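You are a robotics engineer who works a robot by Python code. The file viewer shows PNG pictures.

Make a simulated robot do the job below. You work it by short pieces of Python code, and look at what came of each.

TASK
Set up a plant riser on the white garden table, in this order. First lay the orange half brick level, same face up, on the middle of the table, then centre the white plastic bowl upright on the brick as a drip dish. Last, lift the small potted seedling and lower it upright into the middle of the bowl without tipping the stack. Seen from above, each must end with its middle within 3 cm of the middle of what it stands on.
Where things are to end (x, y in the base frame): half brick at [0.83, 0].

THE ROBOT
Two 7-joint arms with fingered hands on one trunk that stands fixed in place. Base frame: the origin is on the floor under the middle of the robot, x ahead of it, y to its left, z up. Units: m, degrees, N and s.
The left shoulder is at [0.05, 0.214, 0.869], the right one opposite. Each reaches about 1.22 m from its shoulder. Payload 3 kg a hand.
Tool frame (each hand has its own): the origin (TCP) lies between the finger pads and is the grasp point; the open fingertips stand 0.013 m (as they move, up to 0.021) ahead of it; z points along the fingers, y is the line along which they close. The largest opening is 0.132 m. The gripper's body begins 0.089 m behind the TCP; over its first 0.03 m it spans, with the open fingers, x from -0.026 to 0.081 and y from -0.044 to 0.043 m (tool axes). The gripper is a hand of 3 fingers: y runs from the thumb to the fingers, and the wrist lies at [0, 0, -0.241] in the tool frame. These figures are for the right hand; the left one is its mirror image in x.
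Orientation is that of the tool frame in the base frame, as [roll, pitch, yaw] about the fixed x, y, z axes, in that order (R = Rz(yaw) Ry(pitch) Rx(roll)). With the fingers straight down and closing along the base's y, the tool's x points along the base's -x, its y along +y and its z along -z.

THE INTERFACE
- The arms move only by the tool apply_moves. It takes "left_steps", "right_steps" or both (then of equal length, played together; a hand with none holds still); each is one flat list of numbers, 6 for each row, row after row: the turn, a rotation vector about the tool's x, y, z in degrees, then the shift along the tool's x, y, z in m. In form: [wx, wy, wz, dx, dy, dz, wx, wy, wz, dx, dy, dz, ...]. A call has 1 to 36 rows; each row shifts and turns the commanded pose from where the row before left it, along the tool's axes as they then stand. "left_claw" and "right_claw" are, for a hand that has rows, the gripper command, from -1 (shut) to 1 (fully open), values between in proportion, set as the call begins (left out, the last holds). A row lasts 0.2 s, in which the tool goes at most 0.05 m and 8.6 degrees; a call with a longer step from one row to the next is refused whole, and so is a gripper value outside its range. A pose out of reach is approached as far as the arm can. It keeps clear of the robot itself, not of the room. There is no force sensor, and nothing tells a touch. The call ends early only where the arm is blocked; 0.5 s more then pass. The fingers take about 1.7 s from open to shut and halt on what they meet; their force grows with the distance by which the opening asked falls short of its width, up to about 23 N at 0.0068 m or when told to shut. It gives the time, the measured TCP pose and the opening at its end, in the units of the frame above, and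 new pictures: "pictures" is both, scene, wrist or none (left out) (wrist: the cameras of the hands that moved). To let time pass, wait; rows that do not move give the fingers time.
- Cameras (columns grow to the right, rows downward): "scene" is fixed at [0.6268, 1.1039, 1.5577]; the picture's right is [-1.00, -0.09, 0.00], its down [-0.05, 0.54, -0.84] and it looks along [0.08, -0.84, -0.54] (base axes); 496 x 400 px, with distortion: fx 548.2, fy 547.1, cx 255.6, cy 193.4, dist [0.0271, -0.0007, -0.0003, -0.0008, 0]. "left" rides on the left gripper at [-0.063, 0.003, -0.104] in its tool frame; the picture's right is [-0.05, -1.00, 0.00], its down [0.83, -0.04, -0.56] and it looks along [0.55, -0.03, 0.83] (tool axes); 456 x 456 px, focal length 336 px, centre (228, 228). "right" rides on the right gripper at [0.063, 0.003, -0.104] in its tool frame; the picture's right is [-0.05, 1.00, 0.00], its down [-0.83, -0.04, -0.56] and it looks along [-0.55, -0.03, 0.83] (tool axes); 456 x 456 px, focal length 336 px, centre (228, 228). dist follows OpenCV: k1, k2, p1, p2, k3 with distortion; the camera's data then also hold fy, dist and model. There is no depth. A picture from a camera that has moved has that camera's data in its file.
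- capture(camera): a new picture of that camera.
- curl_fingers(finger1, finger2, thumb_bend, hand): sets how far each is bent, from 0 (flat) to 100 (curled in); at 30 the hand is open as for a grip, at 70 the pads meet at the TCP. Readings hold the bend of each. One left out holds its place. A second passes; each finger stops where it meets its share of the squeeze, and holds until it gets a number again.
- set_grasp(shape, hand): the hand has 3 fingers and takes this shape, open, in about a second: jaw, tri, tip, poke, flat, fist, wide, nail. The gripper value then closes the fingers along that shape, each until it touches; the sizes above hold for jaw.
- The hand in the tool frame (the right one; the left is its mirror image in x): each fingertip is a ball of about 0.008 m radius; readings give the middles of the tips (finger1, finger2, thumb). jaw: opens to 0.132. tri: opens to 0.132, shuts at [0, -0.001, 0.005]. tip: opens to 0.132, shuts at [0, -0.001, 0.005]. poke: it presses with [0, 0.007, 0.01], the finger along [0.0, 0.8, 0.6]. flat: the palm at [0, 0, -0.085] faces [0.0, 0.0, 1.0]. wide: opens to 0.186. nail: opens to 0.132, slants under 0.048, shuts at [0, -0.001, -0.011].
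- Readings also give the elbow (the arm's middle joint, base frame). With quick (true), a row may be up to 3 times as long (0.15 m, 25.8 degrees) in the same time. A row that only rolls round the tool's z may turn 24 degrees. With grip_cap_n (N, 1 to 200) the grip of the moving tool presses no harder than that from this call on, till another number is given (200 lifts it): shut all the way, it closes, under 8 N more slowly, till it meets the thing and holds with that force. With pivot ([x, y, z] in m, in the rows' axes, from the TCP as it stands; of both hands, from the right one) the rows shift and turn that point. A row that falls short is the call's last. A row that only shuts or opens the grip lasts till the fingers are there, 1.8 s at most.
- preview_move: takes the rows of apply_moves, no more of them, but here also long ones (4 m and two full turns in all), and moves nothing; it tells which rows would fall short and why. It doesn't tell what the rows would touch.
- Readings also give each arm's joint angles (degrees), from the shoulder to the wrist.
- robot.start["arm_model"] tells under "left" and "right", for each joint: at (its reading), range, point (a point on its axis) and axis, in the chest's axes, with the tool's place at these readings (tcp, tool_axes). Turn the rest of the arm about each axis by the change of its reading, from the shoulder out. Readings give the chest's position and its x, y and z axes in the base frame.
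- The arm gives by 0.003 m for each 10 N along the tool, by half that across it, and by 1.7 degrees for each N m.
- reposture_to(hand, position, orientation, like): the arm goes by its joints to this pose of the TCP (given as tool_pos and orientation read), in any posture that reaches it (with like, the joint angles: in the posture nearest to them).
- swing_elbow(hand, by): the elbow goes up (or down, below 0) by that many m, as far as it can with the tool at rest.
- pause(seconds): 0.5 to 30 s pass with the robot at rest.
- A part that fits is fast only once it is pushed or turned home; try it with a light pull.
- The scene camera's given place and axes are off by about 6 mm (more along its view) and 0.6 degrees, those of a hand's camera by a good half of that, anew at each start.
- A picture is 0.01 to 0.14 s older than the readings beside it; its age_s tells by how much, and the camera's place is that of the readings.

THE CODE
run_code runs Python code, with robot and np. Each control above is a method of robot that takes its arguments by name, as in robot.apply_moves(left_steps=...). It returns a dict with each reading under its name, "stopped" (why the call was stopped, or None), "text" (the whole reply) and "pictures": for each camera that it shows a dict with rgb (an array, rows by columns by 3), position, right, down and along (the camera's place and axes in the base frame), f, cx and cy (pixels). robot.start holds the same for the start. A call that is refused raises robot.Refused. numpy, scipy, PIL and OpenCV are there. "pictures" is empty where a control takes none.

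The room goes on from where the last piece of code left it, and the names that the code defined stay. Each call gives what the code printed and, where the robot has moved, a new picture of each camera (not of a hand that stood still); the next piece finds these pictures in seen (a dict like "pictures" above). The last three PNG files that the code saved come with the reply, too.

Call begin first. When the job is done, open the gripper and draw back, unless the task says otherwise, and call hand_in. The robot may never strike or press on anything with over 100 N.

Request:
begin()

```text
The code runs in /workdir/runs/start0.
t: 0.0
left_tool_pos: [0.61, 0.1595, 1.0366]
left_orientation: [-179.9, -0.1, 176.8]
left_gripper_width: 0.132
left_shape: jaw
left_bend: [30.0, 30.0, 30.0]
left_fingertips: [[-0.0125, 0.074, 0.0053], [0.0121, 0.074, 0.0052], [0.001, -0.0753, 0.0037]]
left_joint angles: [-4.2, 8.5, -1.0, 18.1, 1.8, 27.3, 91.7]
left_elbow: [0.375, 0.18, 1.4098]
right_tool_pos: [0.5369, -0.3299, 1.0397]
right_orientation: [180.0, 0.1, 176.7]
right_gripper_width: 0.132
right_shape: jaw
right_bend: [30.0, 30.0, 30.0]
right_fingertips: [[0.012, 0.0741, 0.0051], [-0.0117, 0.0738, 0.0053], [-0.0006, -0.0752, 0.0035]]
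right_joint angles: [9.9, 5.4, 3.1, 21.8, -6.1, 25.5, -97.1]
right_elbow: [0.3114, -0.2876, 1.4291]
chest position: [-0.0005, -0.0005, 0.9541]
chest axes: [[1.0, 0.0, 0.0], [0.0, 1.0, 0.0], [0.0, 0.0, 1.0]]
at 0 s; pictures: scene, right, left
```

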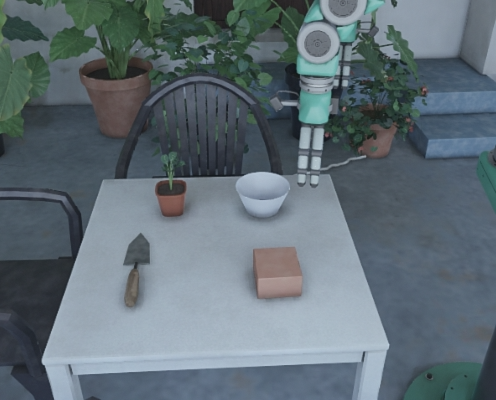

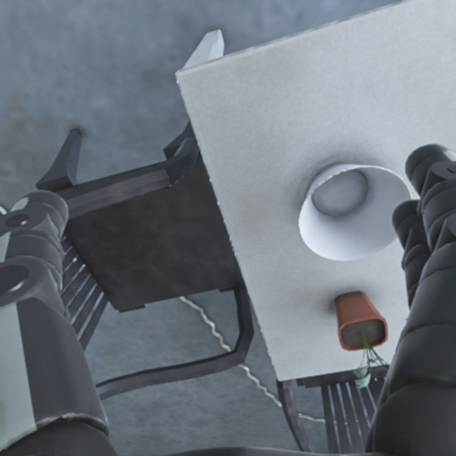

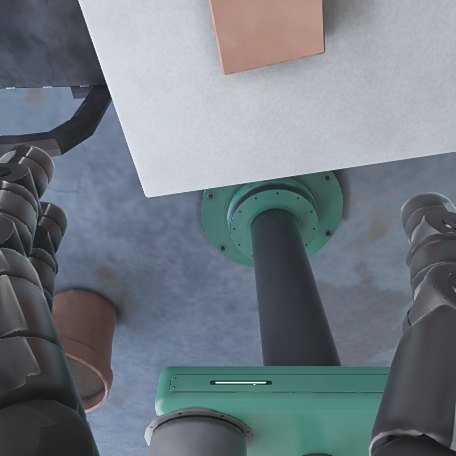

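```python
import cv2, json
from PIL import Image
s=robot.start
print(s.keys())
for k,p in s['pictures'].items():
    print(k,{a:(b if a!='rgb' else b.shape) for a,b in p.items()})
print(s['arm_model'])
def save(p,name,scale=2,crop=None):
    im=p['rgb'] if isinstance(p,dict) else p
    if crop: im=im[crop[1]:crop[3],crop[0]:crop[2]]
    Image.fromarray(np.asarray(im,dtype=np.uint8)).resize((int(im.shape[1]*scale),int(im.shape[0]*scale)),Image.BICUBIC).save(name)
save(s['pictures']['scene'],'a.png',3,(30,130,410,400))
save(s['pictures']['right'],'b.png',2)
save(s['pictures']['left'],'c.png',2)
```

```text
dict_keys(['stopped', 'text', 't', 'left_tool_pos', 'left_orientation', 'left_gripper_width', 'left_shape', 'left_bend', 'left_fingertips', 'left_joint angles', 'left_elbow', 'right_tool_pos', 'right_orientation', 'right_gripper_width', 'right_shape', 'right_bend', 'right_fingertips', 'right_joint angles', 'right_elbow', 'chest position', 'chest axes', 'pictures', 'arm_model'])
scene {'position': array([0.6268, 1.1039, 1.5577]), 'right': array([-0.9959, -0.0904,  0.    ]), 'down': array([-0.0487,  0.5367, -0.8424]), 'along': array([ 0.0761, -0.839 , -0.5389]), 'f': 548.2, 'cx': 255.6, 'cy': 193.4, 'fy': 547.1, 'dist': array([ 0.0271, -0.0007, -0.0003, -0.0008,  0.    ]), 'model': 'radial', 'age_s': 0.109, 'rgb': (400, 496, 3)}
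right {'position': array([ 0.4746, -0.3226,  1.1431]), 'right': array([1.065e-01, 9.943e-01, 1.000e-04]), 'down': array([ 0.8266, -0.0885,  0.5557]), 'along': array([ 0.5526, -0.0592, -0.8313]), 'f': 336.3, 'cx': 228.0, 'cy': 228.0, 'age_s': 0.029, 'rgb': (456, 456, 3)}
left {'position': array([0.6722, 0.1596, 1.1401]), 'right': array([-4.1e-03, -1.0e+00,  3.0e-04]), 'down': array([-0.8322,  0.0036,  0.5545]), 'along': array([-0.5545,  0.0021, -0.8322]), 'f': 336.3, 'cx': 228.0, 'cy': 228.0, 'age_s': 0.03, 'rgb': (456, 456, 3)}
{'left': {'at': [-4.22, 8.55, -0.99, 18.08, 1.79, 27.34, 91.66], 'range': [[-141.0, 141.0], [-24.0, 37.0], [-36.0, 36.0], [-17.0, 37.0], [-164.0, 164.0], [-39.0, 39.0], [-172.0, 172.0]], 'point': [[0.05, 0.2138, -0.085], [0.0834, 0.2113, 0.1473], [0.1487, 0.2052, 0.2839], [0.3739, 0.1798, 0.4559], [0.4487, 0.1735, 0.4454], [0.6096, 0.16, 0.3252], [0.6096, 0.16, 0.2652]], 'axis': [[0.0, 0.0, 1.0], [0.2205, 2.9919, 0.0], [-1.7981, 0.1325, 0.8656], [0.3533, 3.9824, 0.1241], [-0.9868, 0.0832, 0.1389], [0.2521, 2.9894, 0.0001], [-0.0001, 0.0, 1.0]], 'slides': [False, False, False, False, False, False, False], 'tcp': [0.6096, 0.16, 0.0838], 'tool_axes': [[-0.9985, 0.0551, -0.0001], [0.0551, 0.9985, 0.0], [0.0001, 0.0, -1.0]]}, 'right': {'at': [9.92, 5.38, 3.07, 21.83, -6.06, 25.51, -97.07], 'range': [[-141.0, 141.0], [-24.0, 37.0], [-36.0, 36.0], [-17.0, 37.0], [-164.0, 164.0], [-39.0, 39.0], [-172.0, 172.0]], 'point': [[0.05, -0.2137, -0.085], [0.0709, -0.2174, 0.1499], [0.1117, -0.2287, 0.2953], [0.3121, -0.289, 0.4756], [0.3846, -0.302, 0.4579], [0.5373, -0.3295, 0.3266], [0.5373, -0.3295, 0.2666]], 'axis': [[0.0, 0.0, -1.0], [0.517, 2.9551, 0.0], [1.8923, -0.3311, -0.5562], [0.8027, 3.897, 0.4111], [0.957, -0.1725, -0.2333], [0.5322, 2.9524, 0.0002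], [-0.0002, 0.0001, -1.0]], 'slides': [False, False, False, False, False, False, False], 'tcp': [0.5372, -0.3295, 0.0852], 'tool_axes': [[-0.9985, 0.055, 0.0002], [0.055, 0.9985, 0.0001], [-0.0002, 0.0001, -1.0]]}}
at 0 s; pictures: a.png, b.png, c.png
```

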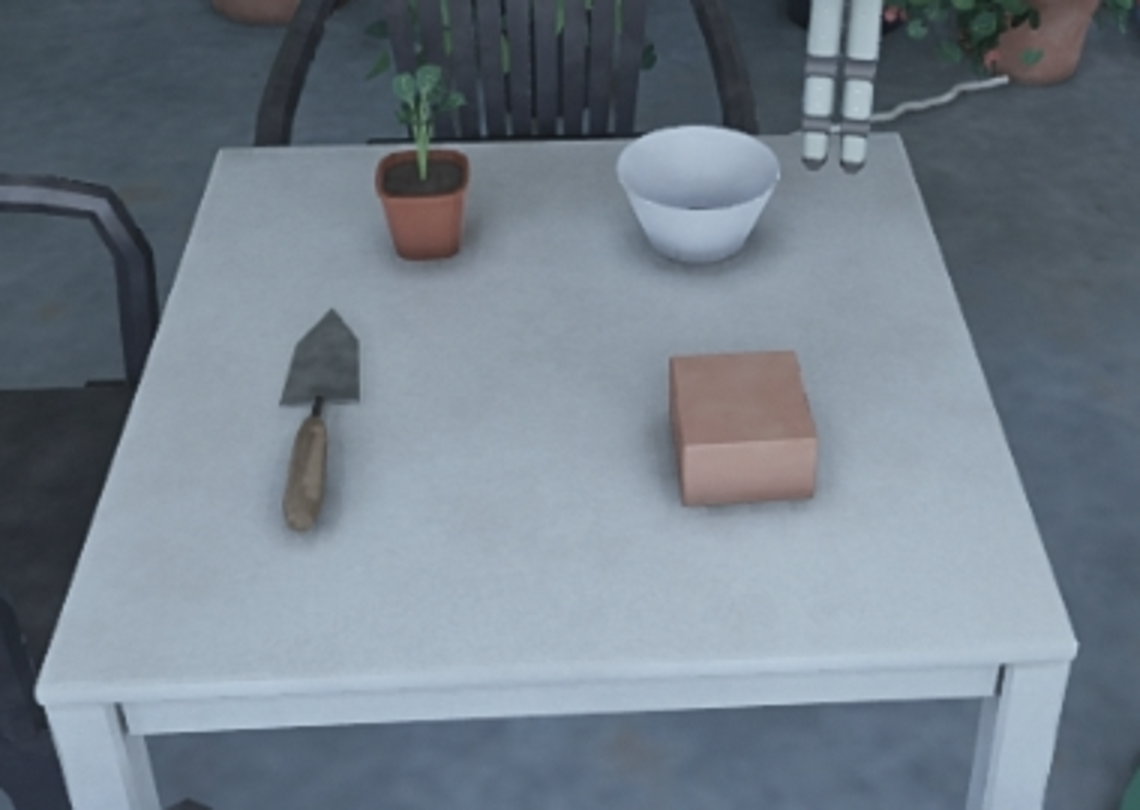

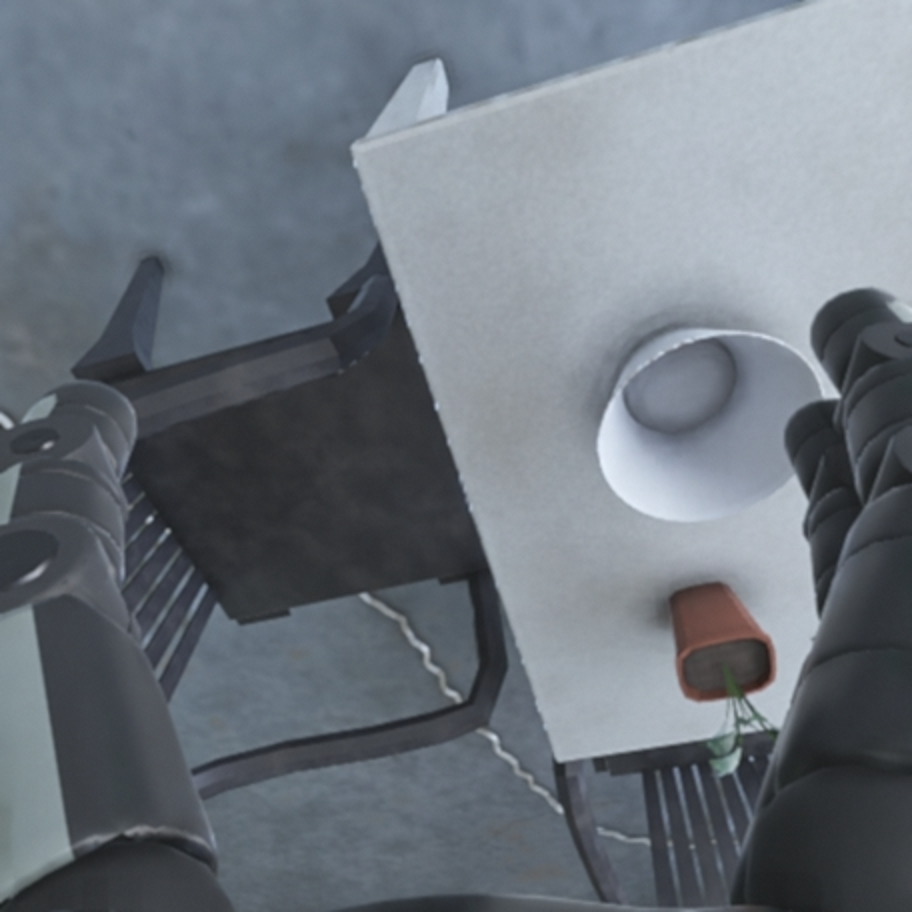

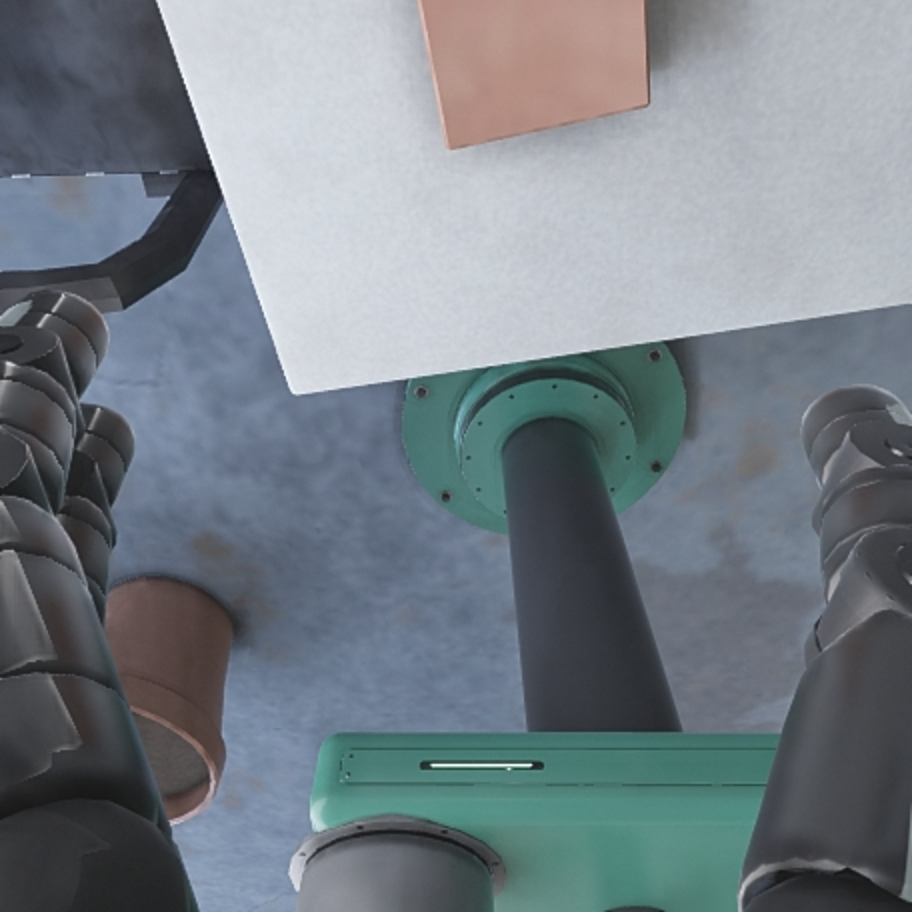

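```python
from scipy.spatial.transform import Rotation as Rot
def ray(p,u,v):
    if 'dist' in p:
        K=np.array([[p['f'],0,p['cx']],[0,p['fy'],p['cy']],[0,0,1]])
        x,y=cv2.undistortPoints(np.array([[[u,v]]],float),K,np.array(p['dist']))[0,0]
    else: x,y=(u-p['cx'])/p['f'],(v-p['cy'])/p['f']
    d=np.array(p['along'])+x*np.array(p['right'])+y*np.array(p['down'])
    return np.array(p['position']),d/np.linalg.norm(d)
def proj(p,X):
    X=np.atleast_2d(X)-np.array(p['position'])
    c=np.stack([X@p['right'],X@p['down'],X@p['along']],1)
    x,y=c[:,0]/c[:,2],c[:,1]/c[:,2]
    if 'dist' in p:
        k1,k2,p1,p2,k3=p['dist'];r2=x*x+y*y;g=1+k1*r2+k2*r2*r2
        x,y=x*g+2*p1*x*y+p2*(r2+2*x*x),y*g+p1*(r2+2*y*y)+2*p2*x*y
    return np.stack([p['cx']+p['f']*x,p['cy']+p.get('fy',p['f'])*y],1)
def onz(p,u,v,z):
    o,d=ray(p,u,v);return o+d*(z-o[2])/d[2]
def tri(*obs):
    A=np.zeros((3,3));b=np.zeros(3);rs=[]
    for p,u,v in obs:
        o,d=ray(p,u,v);M=np.eye(3)-np.outer(d,d);A+=M;b+=M@o;rs.append((o,M))
    X=np.linalg.solve(A,b)
    return X,[round(float(np.linalg.norm(M@(X-o))),4) for o,M in rs]
np.set_printoptions(precision=4,suppress=True)
S0,R0,L0=[s['pictures'][k] for k in('scene','right','left')]
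zs=lambda u,v:(30+u/3,130+v/3)
print(tri((S0,*zs(1077,645)),(L0,147.5,197)))
print(tri((S0,*zs(900,133)),(R0,177,73.5)))
print(tri((S0,*zs(218,150)),(R0,279,381)))
print('brick',tri((S0,*zs(816,437)),(L0,224.5,74.5)),tri((S0,*zs(795,351)),(L0,324.5,52)))
print('pot soil',tri((S0,*zs(423,178)),(R0,363,333)))
```

```text
(array([0.4211, 0.287 , 0.6736]), [0.0006, 0.0006])
(array([ 0.5345, -0.3932,  0.6825]), [0.0065, 0.0065])
(array([ 1.2204, -0.2824,  0.6877]), [0.0011, 0.0011])
brick (array([0.6079, 0.1636, 0.7407]), [0.0001, 0.0001]) (array([0.6277, 0.0563, 0.7364]), [0.0013, 0.0013])
pot soil (array([ 0.9723, -0.1402,  0.7589]), [0.0006, 0.0006])
at 0 s; pictures: none, as the robot has not moved
```

```python
zt=0.677
for n,(u,v) in dict(nr=(1077,645),fr=(900,133),fl=(218,150),nl=(38,688)).items(): print(n,onz(S0,*zs(u,v),zt))
B=[onz(S0,*zs(u,v),0.739) for u,v in [(816,437),(795,351),(669,357),(681,445)]]
print(np.array(B),np.mean(B,0),[np.linalg.norm(B[i]-B[i-1]) for i in range(4)])
print('brick bottom',onz(S0,*zs(814,497),zt),onz(S0,*zs(684,505),zt))
for z in (0.74,0.75,0.76):
  print(z,'bowl scene',[onz(S0,*zs(u,v),z) for u,v in [(617,168),(780,168),(697,126),(699,210)]])
  print(z,'bowl right',[onz(R0,u/2,v/2,z) for u,v in [(598,440),(700,327),(690,521),(832,400)]])
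print('pot',[onz(S0,*zs(u,v),0.765) for u,v in [(375,192),(469,190),(381,152),(464,150)]])
print('pot',[onz(S0,*zs(u,v),zt) for u,v in [(398,258),(457,257)]])
print('trowel',[onz(S0,*zs(u,v),zt+.01) for u,v in [(333,309),(300,528)]])
save(S0,'a.png',8,(140,140,310,230))
save(R0,'b.png',4,(270,140,440,400))
```

```text
nr [0.4224 0.2905 0.677 ]
fr [ 0.5277 -0.3997  0.677 ]
fl [ 1.2289 -0.3012  0.677 ]
nl [1.1217 0.3901 0.677 ]
[[0.6077 0.1616 0.739 ]
 [0.6265 0.0592 0.739 ]
 [0.7263 0.076  0.739 ]
 [0.7075 0.1796 0.739 ]] [0.667  0.1191 0.739 ] [np.float64(0.10134542739418013), np.float64(0.10404485917789016), np.float64(0.10118254812913766), np.float64(0.10528062026566759)]
brick bottom [0.6065 0.1599 0.677 ] [0.7052 0.1777 0.677 ]
0.74 bowl scene [array([ 0.8019, -0.2028,  0.74  ]), array([ 0.6489, -0.2167,  0.74  ]), array([ 0.7331, -0.2878,  0.74  ]), array([ 0.7192, -0.1378,  0.74  ])]
0.74 bowl right [array([ 0.7397, -0.2497,  0.74  ]), array([ 0.6606, -0.1857,  0.74  ]), array([ 0.8217, -0.1784,  0.74  ]), array([ 0.7242, -0.0911,  0.74  ])]
0.75 bowl scene [array([ 0.7998, -0.1868,  0.75  ]), array([ 0.6486, -0.2005,  0.75  ]), array([ 0.7318, -0.2708,  0.75  ]), array([ 0.7181, -0.1226,  0.75  ])]
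0.75 bowl right [array([ 0.7331, -0.2515,  0.75  ]), array([ 0.656 , -0.1891,  0.75  ]), array([ 0.8131, -0.182 ,  0.75  ]), array([ 0.718 , -0.0968,  0.75  ])]
0.76 bowl scene [array([ 0.7976, -0.1708,  0.76  ]), array([ 0.6484, -0.1844,  0.76  ]), array([ 0.7305, -0.2537,  0.76  ]), array([ 0.717 , -0.1074,  0.76  ])]
0.76 bowl right [array([ 0.7266, -0.2533,  0.76  ]), array([ 0.6514, -0.1925,  0.76  ]), array([ 0.8045, -0.1855,  0.76  ]), array([ 0.7118, -0.1026,  0.76  ])]
pot [array([ 1.0065, -0.1029,  0.765 ]), array([ 0.9238, -0.1138,  0.765 ]), array([ 1.0177, -0.171 ,  0.765 ]), array([ 0.9419, -0.1815,  0.765 ])]
pot [array([ 0.9994, -0.1266,  0.677 ]), array([ 0.945 , -0.1332,  0.677 ])]
trowel [array([ 1.0338, -0.0304,  0.687 ]), array([0.9859, 0.2376, 0.687 ])]
at 0 s; pictures: a.png, b.png
```

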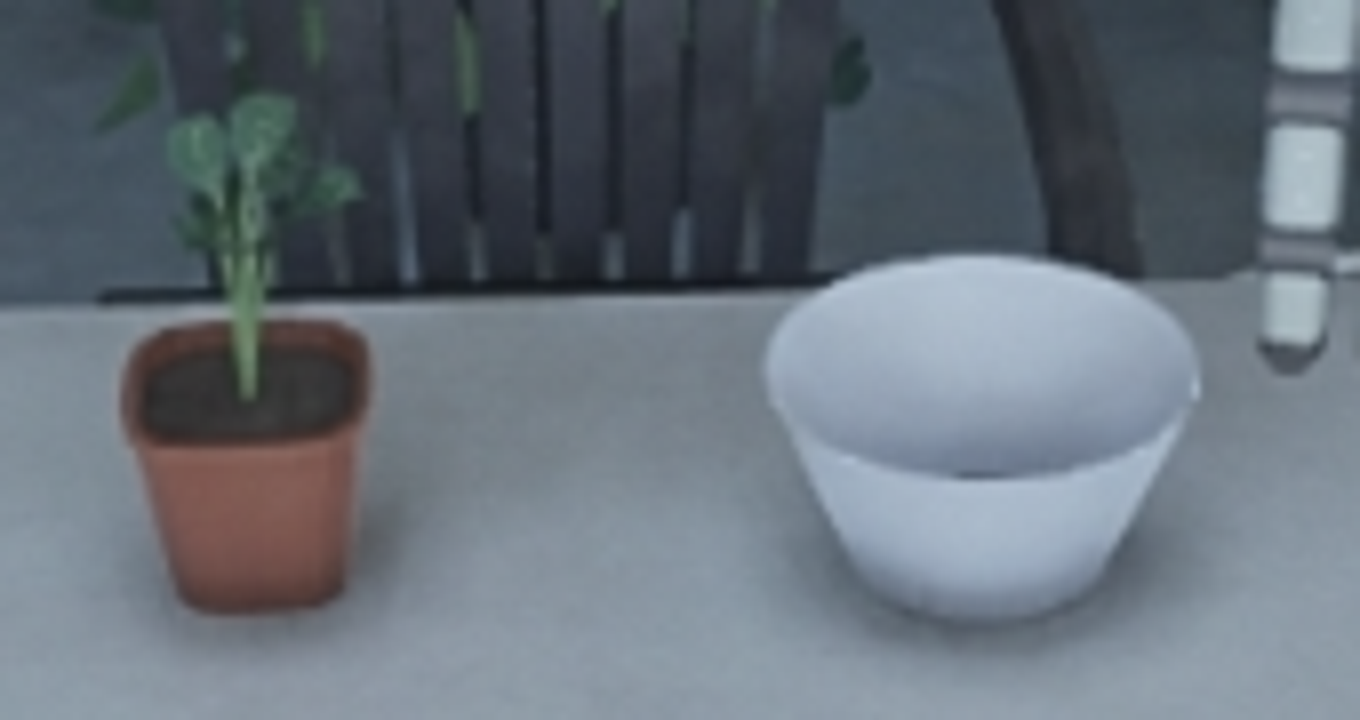

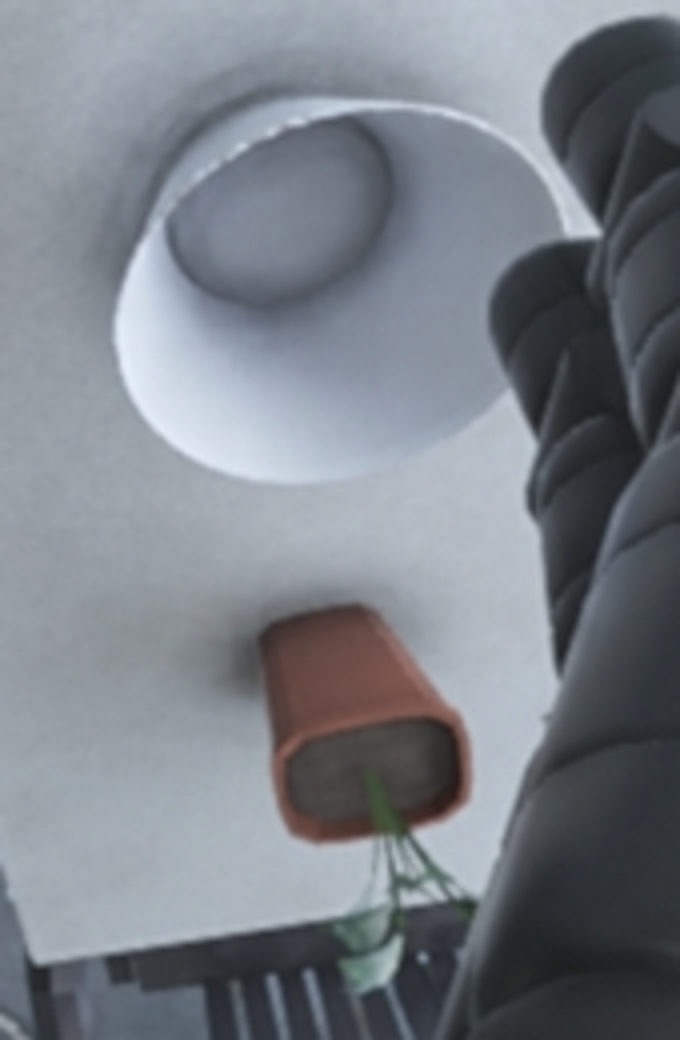

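```python
st=dict(s)
def upd(r):
    for k,v in r.items():
        if k!='pictures': st[k]=v
    return r
def pose(h):
    return np.array(st[h+'_tool_pos'],float),Rot.from_euler('xyz',st[h+'_orientation'],degrees=True)
def down(yaw=0,tilt=0,side=0):
    # fingers down; yaw about base z; tilt>0: fingers point toward +x (after yaw); side: about the yawed x axis
    return Rot.from_euler('z',yaw,degrees=True)*Rot.from_euler('x',side,degrees=True)*Rot.from_euler('y',-tilt,degrees=True)*Rot.from_matrix(np.diag([-1.,1,-1]))
def mkrows(p0,R0_,p1,R1,step=0.03,rstep=6,ease=True,n=None):
    rv=(R0_.inv()*R1).as_rotvec();d=np.linalg.norm(p1-p0);a=np.degrees(np.linalg.norm(rv))
    k=1.5 if ease else 1
    if n is None: n=int(max(1,np.ceil(k*d/step),np.ceil(k*a/rstep)))
    ts=np.linspace(0,1,n+1)
    if ease: ts=3*ts**2-2*ts**3
    rows=[];pp,Rp=p0,R0_
    for t in ts[1:]:
        p=p0+(p1-p0)*t;R=R0_*Rot.from_rotvec(rv*t)
        rows.append(list(np.degrees((Rp.inv()*R).as_rotvec()))+list(Rp.inv().apply(p-pp)));pp,Rp=p,R
    return np.array(rows)
def show(h):
    print('t',st['t'],h,st[h+'_tool_pos'],st[h+'_orientation'],'w',st[h+'_gripper_width'],'bend',st[h+'_bend'],'q',st[h+'_joint angles'],'elbow',st[h+'_elbow'],'stopped',st['stopped'])
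def go(h,p=None,R=None,d=None,step=0.03,rstep=6,ease=True,**kw):
    p0,R0_=pose(h)
    p1=p0.copy() if p is None else np.array(p,float)
    if d is not None: p1=p1+np.array(d)
    rows=mkrows(p0,R0_,p1,R0_ if R is None else R,step,rstep,ease)
    for i in range(0,len(rows),36):
        r=upd(robot.apply_moves(**{h+'_steps':[float(x) for x in rows[i:i+36].ravel()]},**kw))
        if r['stopped']: print(r['text']);break
    show(h);return r
def prev(h,*wps):
    p0,R0_=pose(h);rows=[]
    for p,R in wps:
        p=np.array(p,float);rows.append(mkrows(p0,R0_,p,R,n=3,ease=False));p0,R0_=p,R
    r=robot.preview_move(**{h+'_steps':[float(x) for x in np.vstack(rows).ravel()]});print(r['text'])
def claw(h,v,n=1,**kw):
    r=upd(robot.apply_moves(**{h+'_steps':[0.]*6*n,h+'_claw':float(v)},**kw));show(h);print(st[h+'_fingertips']);return r
def cap(c): return robot.capture(camera=c)['pictures'][c]
Rb=down(10)
prev('left',([0.667,0.119,0.86],Rb),([0.667,0.119,0.71],Rb),([0.667,0.119,0.8],Rb),([0.83,0,0.8],Rb),([0.83,0,0.71],Rb))
go('left',[0.667,0.119,0.86],Rb)
```

```text
every row is in reach
left fingertips at the last pose, as now bent (base frame): [[0.829, 0.076, 0.706], [0.806, 0.072, 0.706], [0.843, -0.073, 0.707]]
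t 2.4 left [0.6669, 0.1188, 0.8615] [180.0, -0.1, -169.9] w 0.132 bend [30.0, 30.0, 30.0] q [-4.0, 14.2, -4.3, 18.8, 7.0, 20.7, 106.6] elbow [0.4703, 0.1418, 1.2963] stopped None
at 2 s; pictures: scene, left
```

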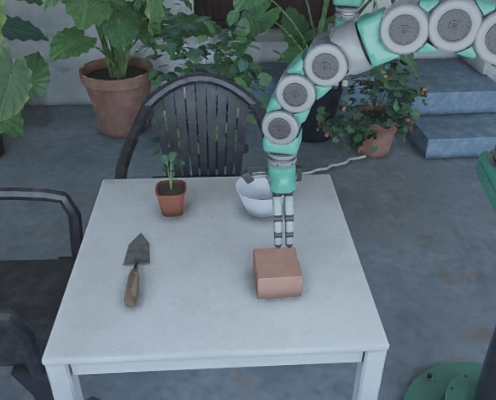

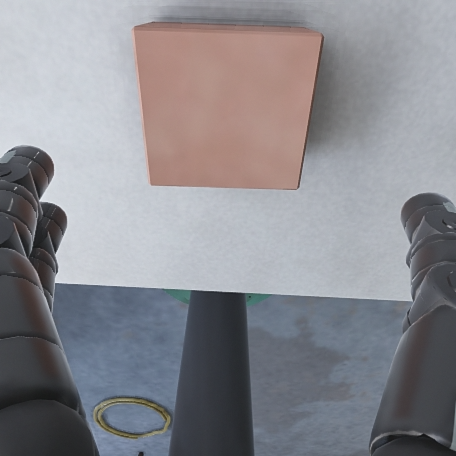

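```python
L1=seen['left'];S1=seen['scene']
save(L1,'a.png',4,(110,0,350,210))
c=[(150,185),(299,189),(324,33),(133,26)]
sc=[(816,437),(795,351),(669,357),(681,445)]
for a,b in zip(c,sc): print(tri((L1,*a),(S0,*zs(*b))))
print(tri((L1,*c[0]),(L0,224.5,74.5)),tri((L1,*c[1]),(L0,324.5,52)))
for z in (0.735,0.74):
  B=np.array([onz(L1,*a,z) for a in c]);print(B,B.mean(0),[np.linalg.norm(B[i]-B[i-1]).round(4) for i in range(4)],np.degrees(np.arctan2(*(B[3]-B[0]+B[2]-B[1])[[1,0]])))
```

```text
(array([0.608 , 0.1653, 0.7421]), [0.0002, 0.0002])
(array([0.6267, 0.0561, 0.7363]), [0.0003, 0.0003])
(array([0.7266, 0.0775, 0.7401]), [0.0005, 0.0005])
(array([0.7066, 0.1844, 0.7433]), [0.0005, 0.0005])
(array([0.6087, 0.1644, 0.7437]), [0.0008, 0.0008]) (array([0.6295, 0.058 , 0.7418]), [0.0001, 0.0001])
[[0.6042 0.1664 0.735 ]
 [0.6265 0.0558 0.735 ]
 [0.7271 0.0763 0.735 ]
 [0.7053 0.1863 0.735 ]] [0.6658 0.1212 0.735 ] [np.float64(0.103), np.float64(0.1128), np.float64(0.1027), np.float64(0.1121)] 11.331551090024442
[[0.607  0.1657 0.74  ]
 [0.6287 0.0575 0.74  ]
 [0.7271 0.0776 0.74  ]
 [0.7058 0.1851 0.74  ]] [0.6672 0.1215 0.74  ] [np.float64(0.1007), np.float64(0.1103), np.float64(0.1004), np.float64(0.1096)] 11.331551090024455
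at 2 s; pictures: a.png
```

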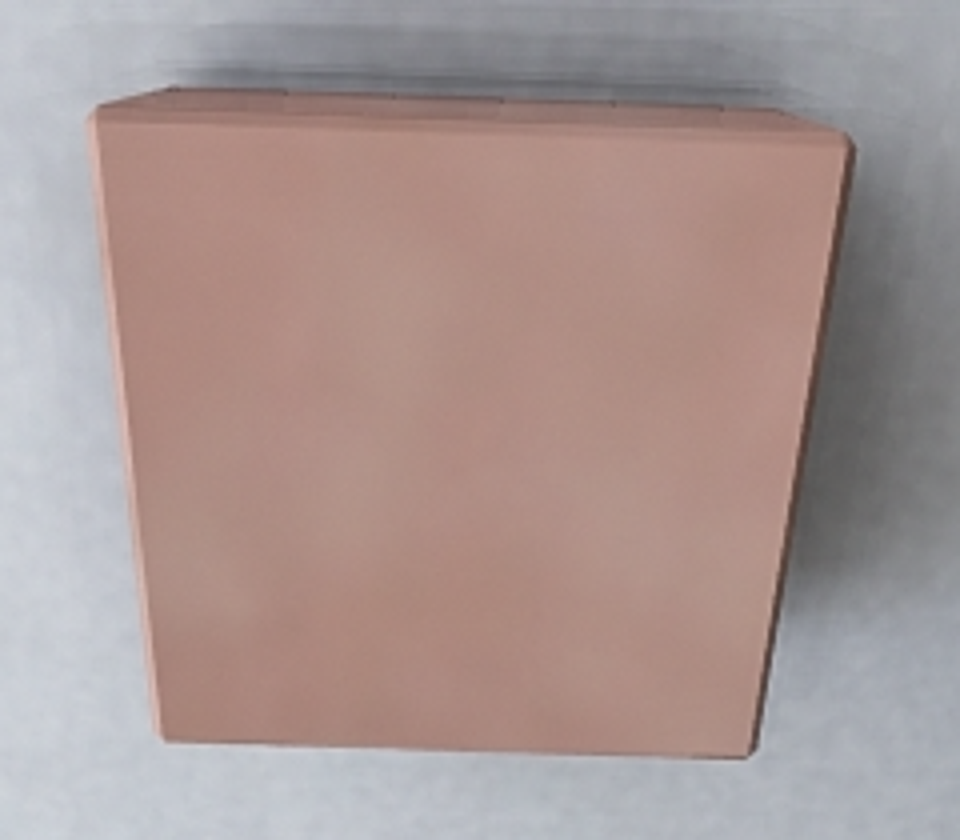

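```python
Rb=down(11.3-90)
prev('left',([0.667,0.121,0.82],Rb),([0.667,0.121,0.71],Rb),([0.667,0.119,0.8],Rb),([0.83,0,0.8],Rb),([0.83,0,0.71],Rb))
go('left',[0.667,0.121,0.82],Rb,rstep=8)
```

```text
every row is in reach
left fingertips at the last pose, as now bent (base frame): [[0.906, 0.004, 0.705], [0.901, 0.027, 0.706], [0.757, -0.014, 0.706]]
t 6.3 left [0.6674, 0.1222, 0.8201] [179.8, 0.1, 101.1] w 0.132 bend [30.0, 30.0, 30.0] q [-13.3, 15.0, 4.7, 19.7, -7.9, 18.6, 22.2] elbow [0.4821, 0.1582, 1.2732] stopped None
at 6 s; pictures: scene, left
```

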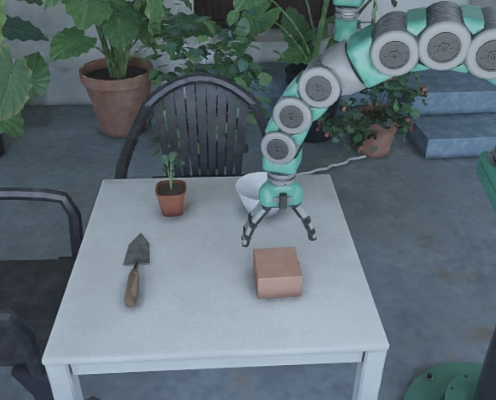

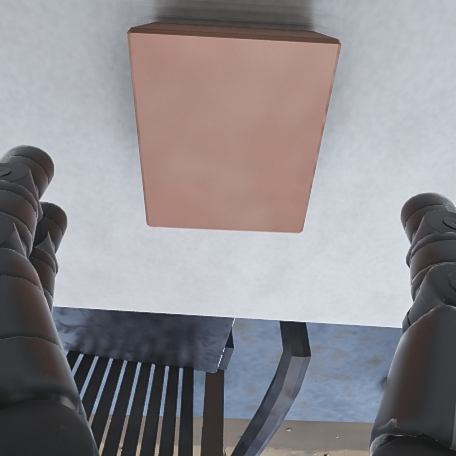

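```python
L2=seen['left'];S2=seen['scene']
save(S2,'a.png',7,(220,160,340,310))
c2=[(303,233),(341,41),(127,30),(147,226)]
B=np.array([tri((L1,*a),(L2,*b),(S0,*zs(*e)))[0] for a,b,e in zip(c,c2,sc)]);print(B,B.mean(0))
B=np.array([onz(L2,*a,0.741) for a in c2]);print(B,B.mean(0),[np.linalg.norm(B[i]-B[i-1]).round(4) for i in range(4)],np.degrees(np.arctan2(*(B[3]-B[0]+B[2]-B[1])[[1,0]])))
p,R=pose('left');print(proj(S2,p+R.apply(st['left_fingertips'])))
```

```text
[[0.6076 0.1663 0.7436]
 [0.6275 0.0598 0.7399]
 [0.7261 0.0801 0.7429]
 [0.7057 0.1853 0.7443]] [0.6667 0.1229 0.7427]
[[0.605  0.1692 0.741 ]
 [0.6275 0.0618 0.741 ]
 [0.7256 0.0818 0.741 ]
 [0.7043 0.1888 0.741 ]] [0.6656 0.1254 0.741 ] [np.float64(0.1011), np.float64(0.1098), np.float64(0.1002), np.float64(0.1091)] 11.33432567269892
[[243.7493 235.2421]
 [244.6942 241.8974]
 [310.4664 234.343 ]]
at 6 s; pictures: a.png
```

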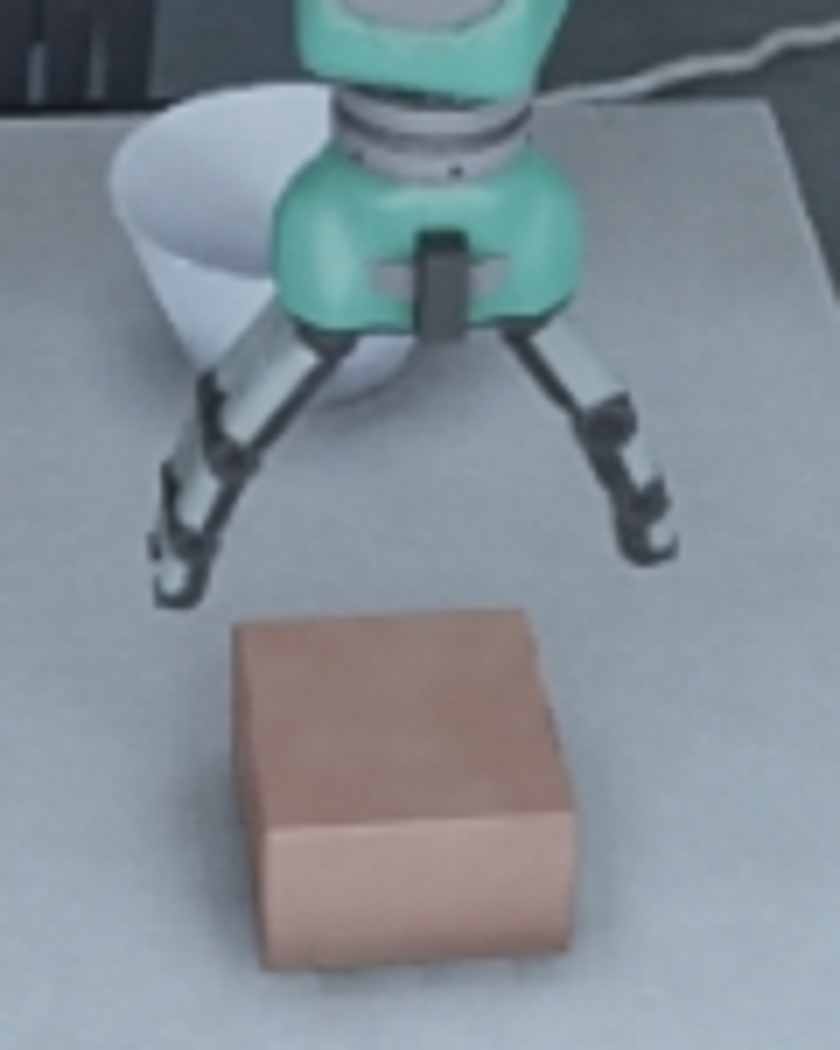

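```python
go('left',[0.6665,0.1232,0.765],Rb)
go('left',[0.6665,0.1232,0.726],Rb,step=0.015)
save(cap('scene'),'a.png',6,(220,190,340,310))
claw('left',-1)
save(cap('scene'),'b.png',6,(220,190,340,310))
```

```text
t 7.2 left [0.6664, 0.1209, 0.7647] [179.9, 0.0, 101.6] w 0.132 bend [30.0, 30.0, 30.0] q [-13.0, 16.6, 4.5, 20.2, -7.6, 16.4, 22.7] elbow [0.5005, 0.1551, 1.2341] stopped None
t 8.2 left [0.667, 0.1256, 0.7251] [-179.9, 0.0, 101.1] w 0.132 bend [30.0, 30.0, 30.0] q [-12.7, 17.8, 4.6, 20.4, -7.8, 15.0, 21.9] elbow [0.5119, 0.1559, 1.2051] stopped None
t 10.9 left [0.6669, 0.1255, 0.7256] [179.8, 0.1, 101.1] w 0.0907 bend [45.0, 50.0, 35.0] q [-12.7, 17.7, 4.6, 20.5, -7.8, 14.9, 21.9] elbow [0.5119, 0.1559, 1.2051] stopped None
[[-0.0114, 0.0502, 0.0048], [0.0123, 0.0404, 0.0047], [-0.0003, -0.071, 0.0044]]
at 11 s; pictures: scene, left, a.png, b.png
```

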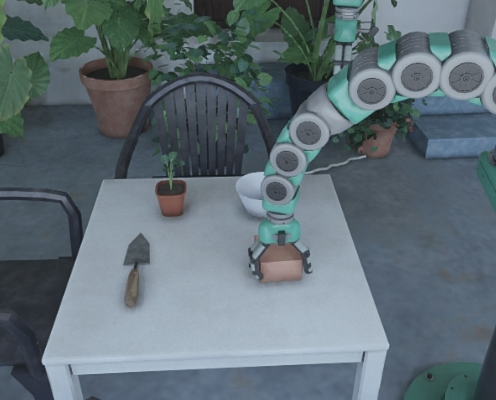

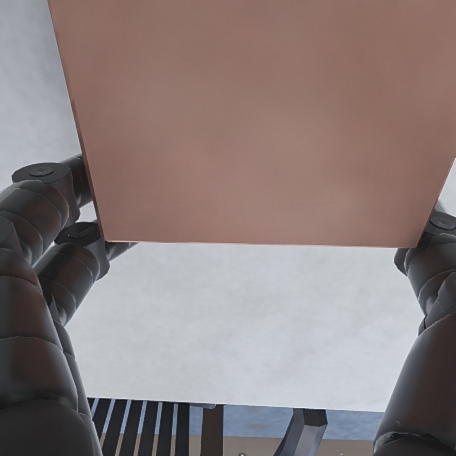

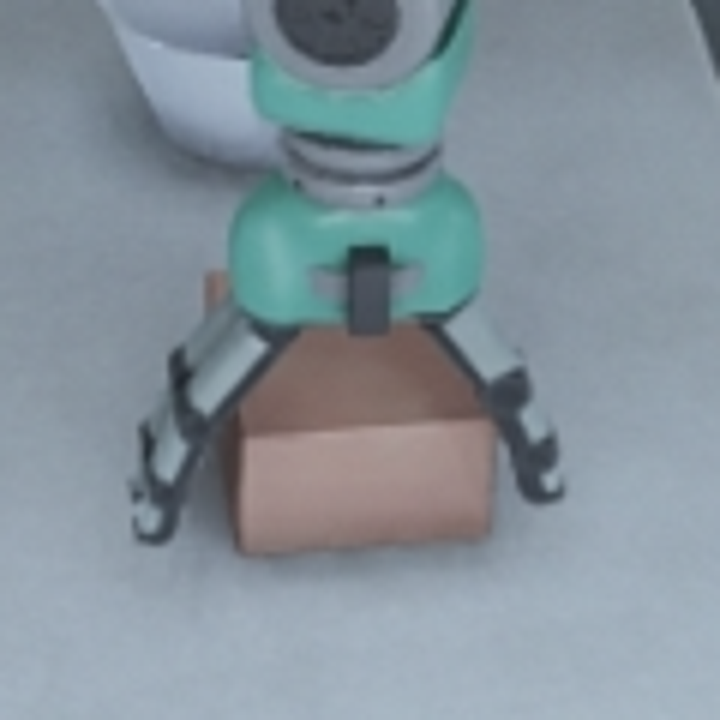

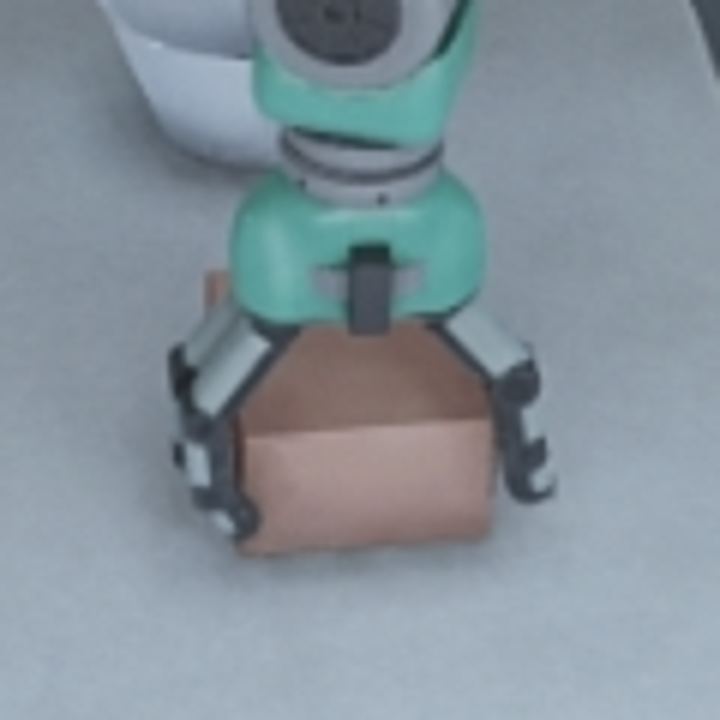

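```python
claw('left',1)
go('left',[0.6665,0.1232,0.83],Rb,step=0.02)
```

```text
t 12.1 left [0.6671, 0.1264, 0.726] [179.9, 0.0, 101.1] w 0.1321 bend [30.0, 30.0, 30.0] q [-12.7, 17.7, 4.6, 20.4, -7.8, 15.0, 21.9] elbow [0.5119, 0.1559, 1.2051] stopped None
[[-0.0125, 0.074, 0.0049], [0.0115, 0.0733, 0.0051], [-0.0004, -0.0747, 0.005]]
t 14.1 left [0.6652, 0.123, 0.829] [179.9, 0.0, 101.1] w 0.1321 bend [30.0, 30.0, 30.0] q [-12.8, 14.7, 4.2, 19.6, -7.0, 19.1, 21.9] elbow [0.4777, 0.1612, 1.2764] stopped None
at 14 s; pictures: scene, left
```

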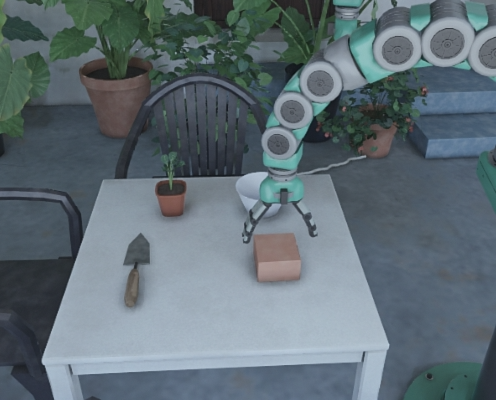

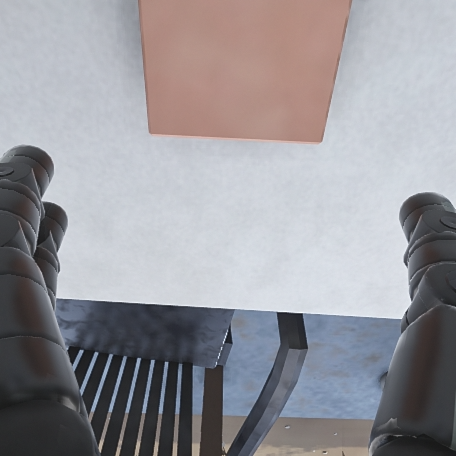

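```python
L3=seen['left']
print([onz(L3,*a,0.742) for a in [(323,143),(149,134)]])
cmd={}
_pose_meas=pose
def go(h,p=None,R=None,d=None,step=0.03,rstep=6,ease=True,**kw):
    p0,R0_=cmd.get(h) or pose(h)
    p1=p0.copy() if p is None else np.array(p,float)
    if d is not None: p1=p1+np.array(d)
    R1=R0_ if R is None else R
    rows=mkrows(p0,R0_,p1,R1,step,rstep,ease)
    cmd[h]=(p1,R1)
    for i in range(0,len(rows),36):
        r=upd(robot.apply_moves(**{h+'_steps':[float(x) for x in rows[i:i+36].ravel()]},**kw))
        if r['stopped']: print(r['text']);cmd.pop(h);break
    show(h);print('   err',pose(h)[0]-p1,np.degrees((pose(h)[1]*R1.inv()).as_rotvec()));return r
go('left',[0.672,0.066,0.83],Rb)
```

```text
[array([0.6111, 0.1138, 0.742 ]), array([0.7099, 0.1332, 0.742 ])]
t 15.2 left [0.6737, 0.0645, 0.8298] [-179.7, -0.2, 101.5] w 0.1321 bend [30.0, 30.0, 30.0] q [-16.3, 15.7, 2.5, 18.1, -4.0, 20.2, 26.1] elbow [0.4847, 0.1123, 1.2729] stopped None
   err [ 0.0017 -0.0015 -0.0002] [0.1368 0.3336 0.2005]
at 15 s; pictures: scene, left
```

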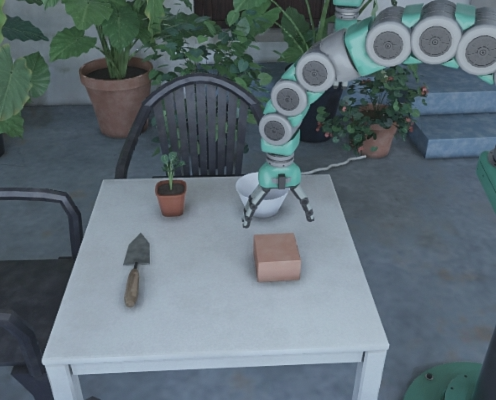

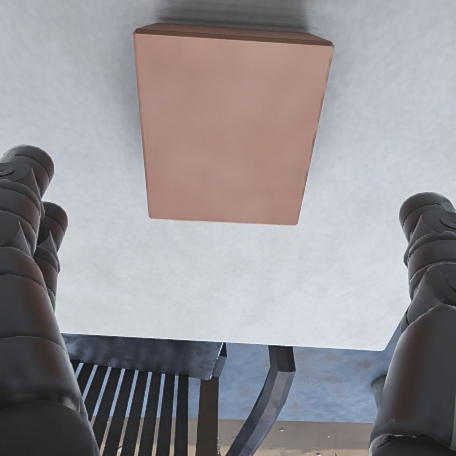

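```python
L4=seen['left']
c4=[(298,225),(334,43),(134,32),(149,218)]
B=np.array([onz(L4,*a,0.742) for a in c4]);print(B,B.mean(0),[np.linalg.norm(B[i]-B[i-1]).round(4) for i in range(4)],np.degrees(np.arctan2(*(B[3]-B[0]+B[2]-B[1])[[1,0]])))
bc=B.mean(0)+np.array([0.0007,-0.002,0])
go('left',[bc[0],bc[1],0.765],Rb)
```

```text
[[0.6114 0.1134 0.742 ]
 [0.6337 0.007  0.742 ]
 [0.7304 0.0273 0.742 ]
 [0.7099 0.133  0.742 ]] [0.6713 0.0702 0.742 ] [np.float64(0.1004), np.float64(0.1087), np.float64(0.0988), np.float64(0.1077)] 11.528470513760347
t 16.3 left [0.6747, 0.067, 0.765] [-179.7, -0.1, 101.6] w 0.1321 bend [30.0, 30.0, 30.0] q [-15.9, 17.4, 2.5, 18.8, -3.9, 17.6, 25.8] elbow [0.5045, 0.1106, 1.228] stopped None
   err [ 0.0027 -0.0012  0.    ] [0.0385 0.3139 0.3003]
at 16 s; pictures: scene, left
```

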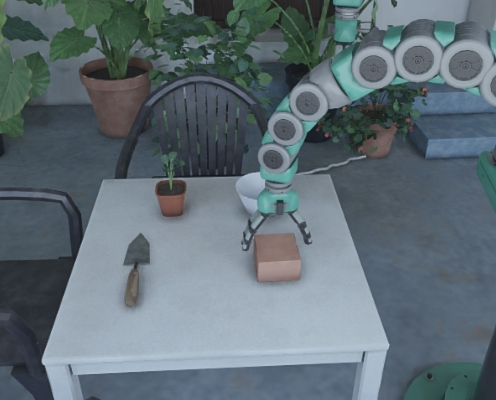

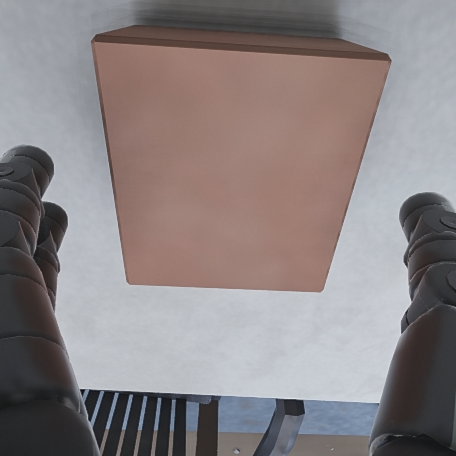

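```python
L5=seen['left']
c5=[(323,293),(392,57),(91,40),(127,285)]
B=np.array([tri((L4,*a),(L5,*b))[0] for a,b in zip(c4,c5)]);print(B,B.mean(0))
B=np.array([onz(L5,*a,0.742) for a in c5]);print(B,B.mean(0),[np.linalg.norm(B[i]-B[i-1]).round(4) for i in range(4)])
cmd['left']=(cmd['left'][0]+np.array([0.002,-0.0012,0]),cmd['left'][1])
go('left',[0.672,0.0685,0.720],Rb,step=0.015)
```

```text
[[0.6158 0.1068 0.7531]
 [0.6392 0.0071 0.7609]
 [0.7319 0.0288 0.7339]
 [0.708  0.1286 0.7488]] [0.6737 0.0678 0.7491]
[[0.6085 0.1162 0.742 ]
 [0.6305 0.0076 0.742 ]
 [0.7291 0.0279 0.742 ]
 [0.7079 0.1356 0.742 ]] [0.669  0.0718 0.742 ] [np.float64(0.1013), np.float64(0.1108), np.float64(0.1007), np.float64(0.1097)]
t 17.7 left [0.6696, 0.0695, 0.7202] [-179.7, -0.1, 101.6] w 0.1321 bend [30.0, 30.0, 30.0] q [-15.7, 18.6, 2.5, 19.3, -3.8, 15.7, 25.7] elbow [0.5145, 0.1064, 1.195] stopped None
   err [-0.0024  0.001   0.0002] [0.0385 0.3139 0.3003]
at 18 s; pictures: scene, left
```

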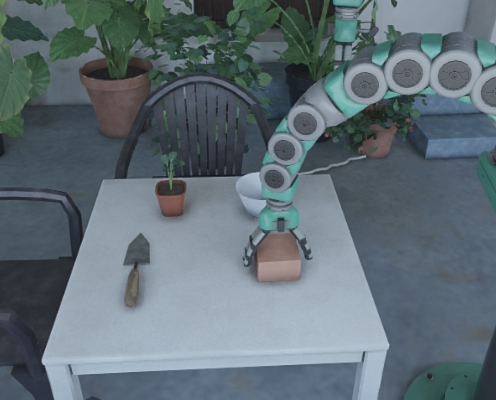

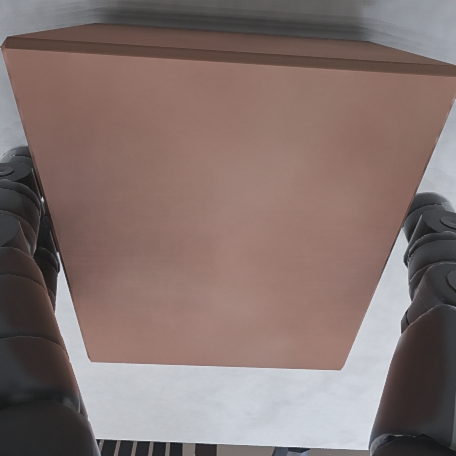

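```python
L6=seen['left']
print([onz(L6,*a,0.742) for a in [(343,370),(90,361),(1,45)]])
claw('left',-1)
claw('left',-1,2)
L7=cap('left');save(L7,'a.png',1)
go('left',d=[0,0,0.025],step=0.008)
save(cap('scene'),'b.png',6,(220,190,340,310))
print(st['left_fingertips'])
```

```text
[array([0.6091, 0.1176, 0.742 ]), array([0.7091, 0.1366, 0.742 ]), array([0.7307, 0.0283, 0.742 ])]
t 20.4 left [0.6701, 0.0695, 0.7206] [-179.8, -0.1, 101.6] w 0.1019 bend [39.0, 39.0, 40.0] q [-15.7, 18.6, 2.5, 19.3, -3.8, 15.7, 25.7] elbow [0.5145, 0.1064, 1.195] stopped None
[[-0.0128, 0.0576, 0.0062], [0.0119, 0.0583, 0.0054], [-0.0003, -0.0545, 0.0042]]
t 21.0 left [0.6699, 0.0694, 0.7205] [-179.8, -0.1, 101.5] w 0.098 bend [40.0, 40.0, 42.0] q [-15.7, 18.6, 2.5, 19.3, -3.8, 15.7, 25.8] elbow [0.511, 0.1114, 1.1974] stopped None
[[-0.0128, 0.0576, 0.0062], [0.0119, 0.0583, 0.0054], [-0.0001, -0.0531, 0.0048]]
t 22.3 left [0.6707, 0.0692, 0.7467] [-179.7, -0.1, 101.6] w 0.0982 bend [40.0, 40.0, 42.0] q [-15.6, 17.8, 2.4, 19.2, -3.7, 16.6, 25.8] elbow [0.5088, 0.11, 1.2174] stopped None
   err [-0.0013  0.0007  0.0017] [0.0385 0.3139 0.3003]
[[-0.0128, 0.0576, 0.0062], [0.0119, 0.0583, 0.0054], [-0.0001, -0.0531, 0.0048]]
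at 22 s; pictures: scene, left, a.png, b.png
```

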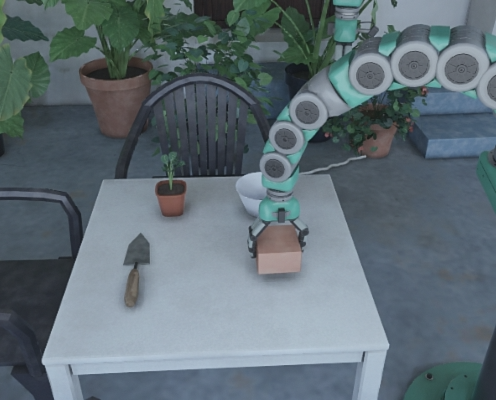

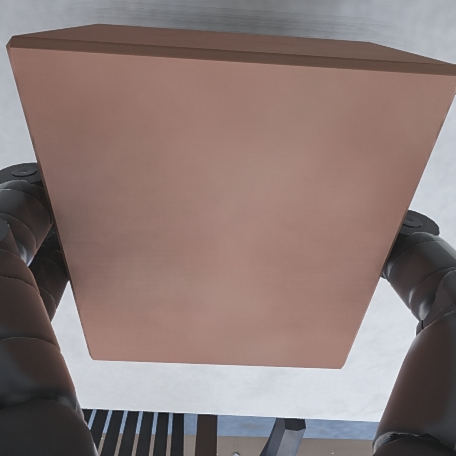

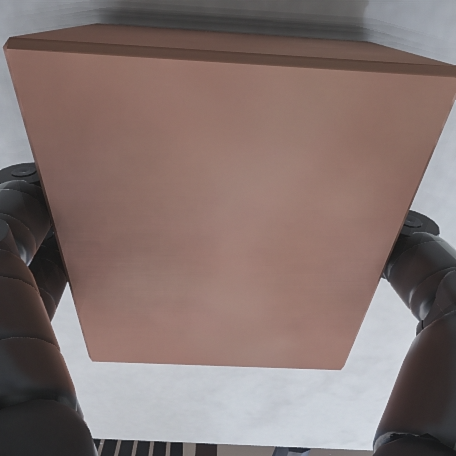

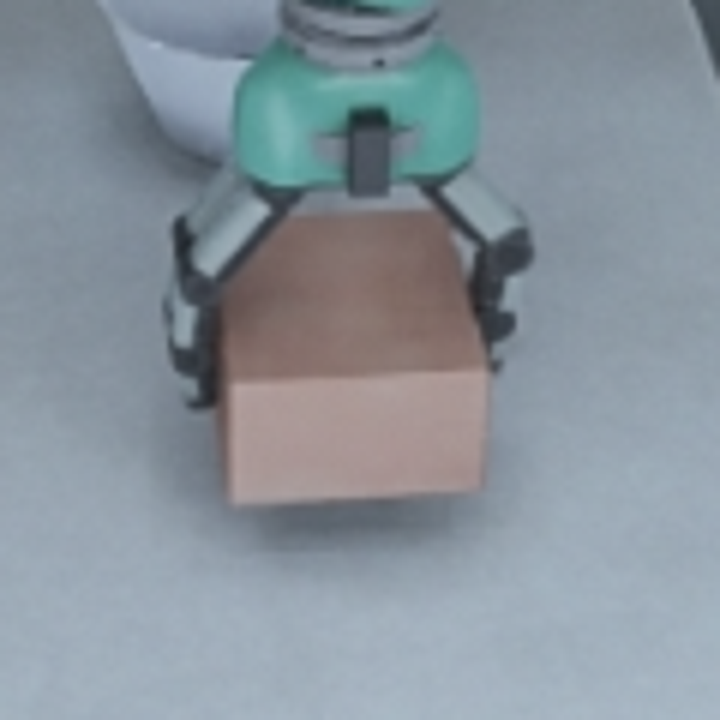

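```python
go('left',[0.8315,-0.002,0.747],step=0.02)
go('left',[0.8315,-0.002,0.724],step=0.008)
save(cap('scene'),'b.png',6,(160,170,280,290))
```

```text
t 25.7 left [0.8309, -0.0008, 0.748] [-179.7, -0.1, 101.6] w 0.0981 bend [40.0, 40.0, 42.0] q [-18.3, 31.7, 2.1, -4.6, 0.4, 34.5, 25.9] elbow [0.5902, 0.0602, 1.0472] stopped None
   err [-0.0006  0.0012  0.001 ] [0.0385 0.3139 0.3003]
t 27.1 left [0.8308, -0.0023, 0.7243] [-179.7, -0.1, 101.5] w 0.0981 bend [40.0, 40.0, 42.0] q [-16.2, 31.8, 0.6, -3.7, 0.1, 33.2, 26.6] elbow [0.5917, 0.0654, 1.0388] stopped None
   err [-0.0007 -0.0003  0.0003] [0.0387 0.3138 0.2003]
at 27 s; pictures: scene, left, b.png
```

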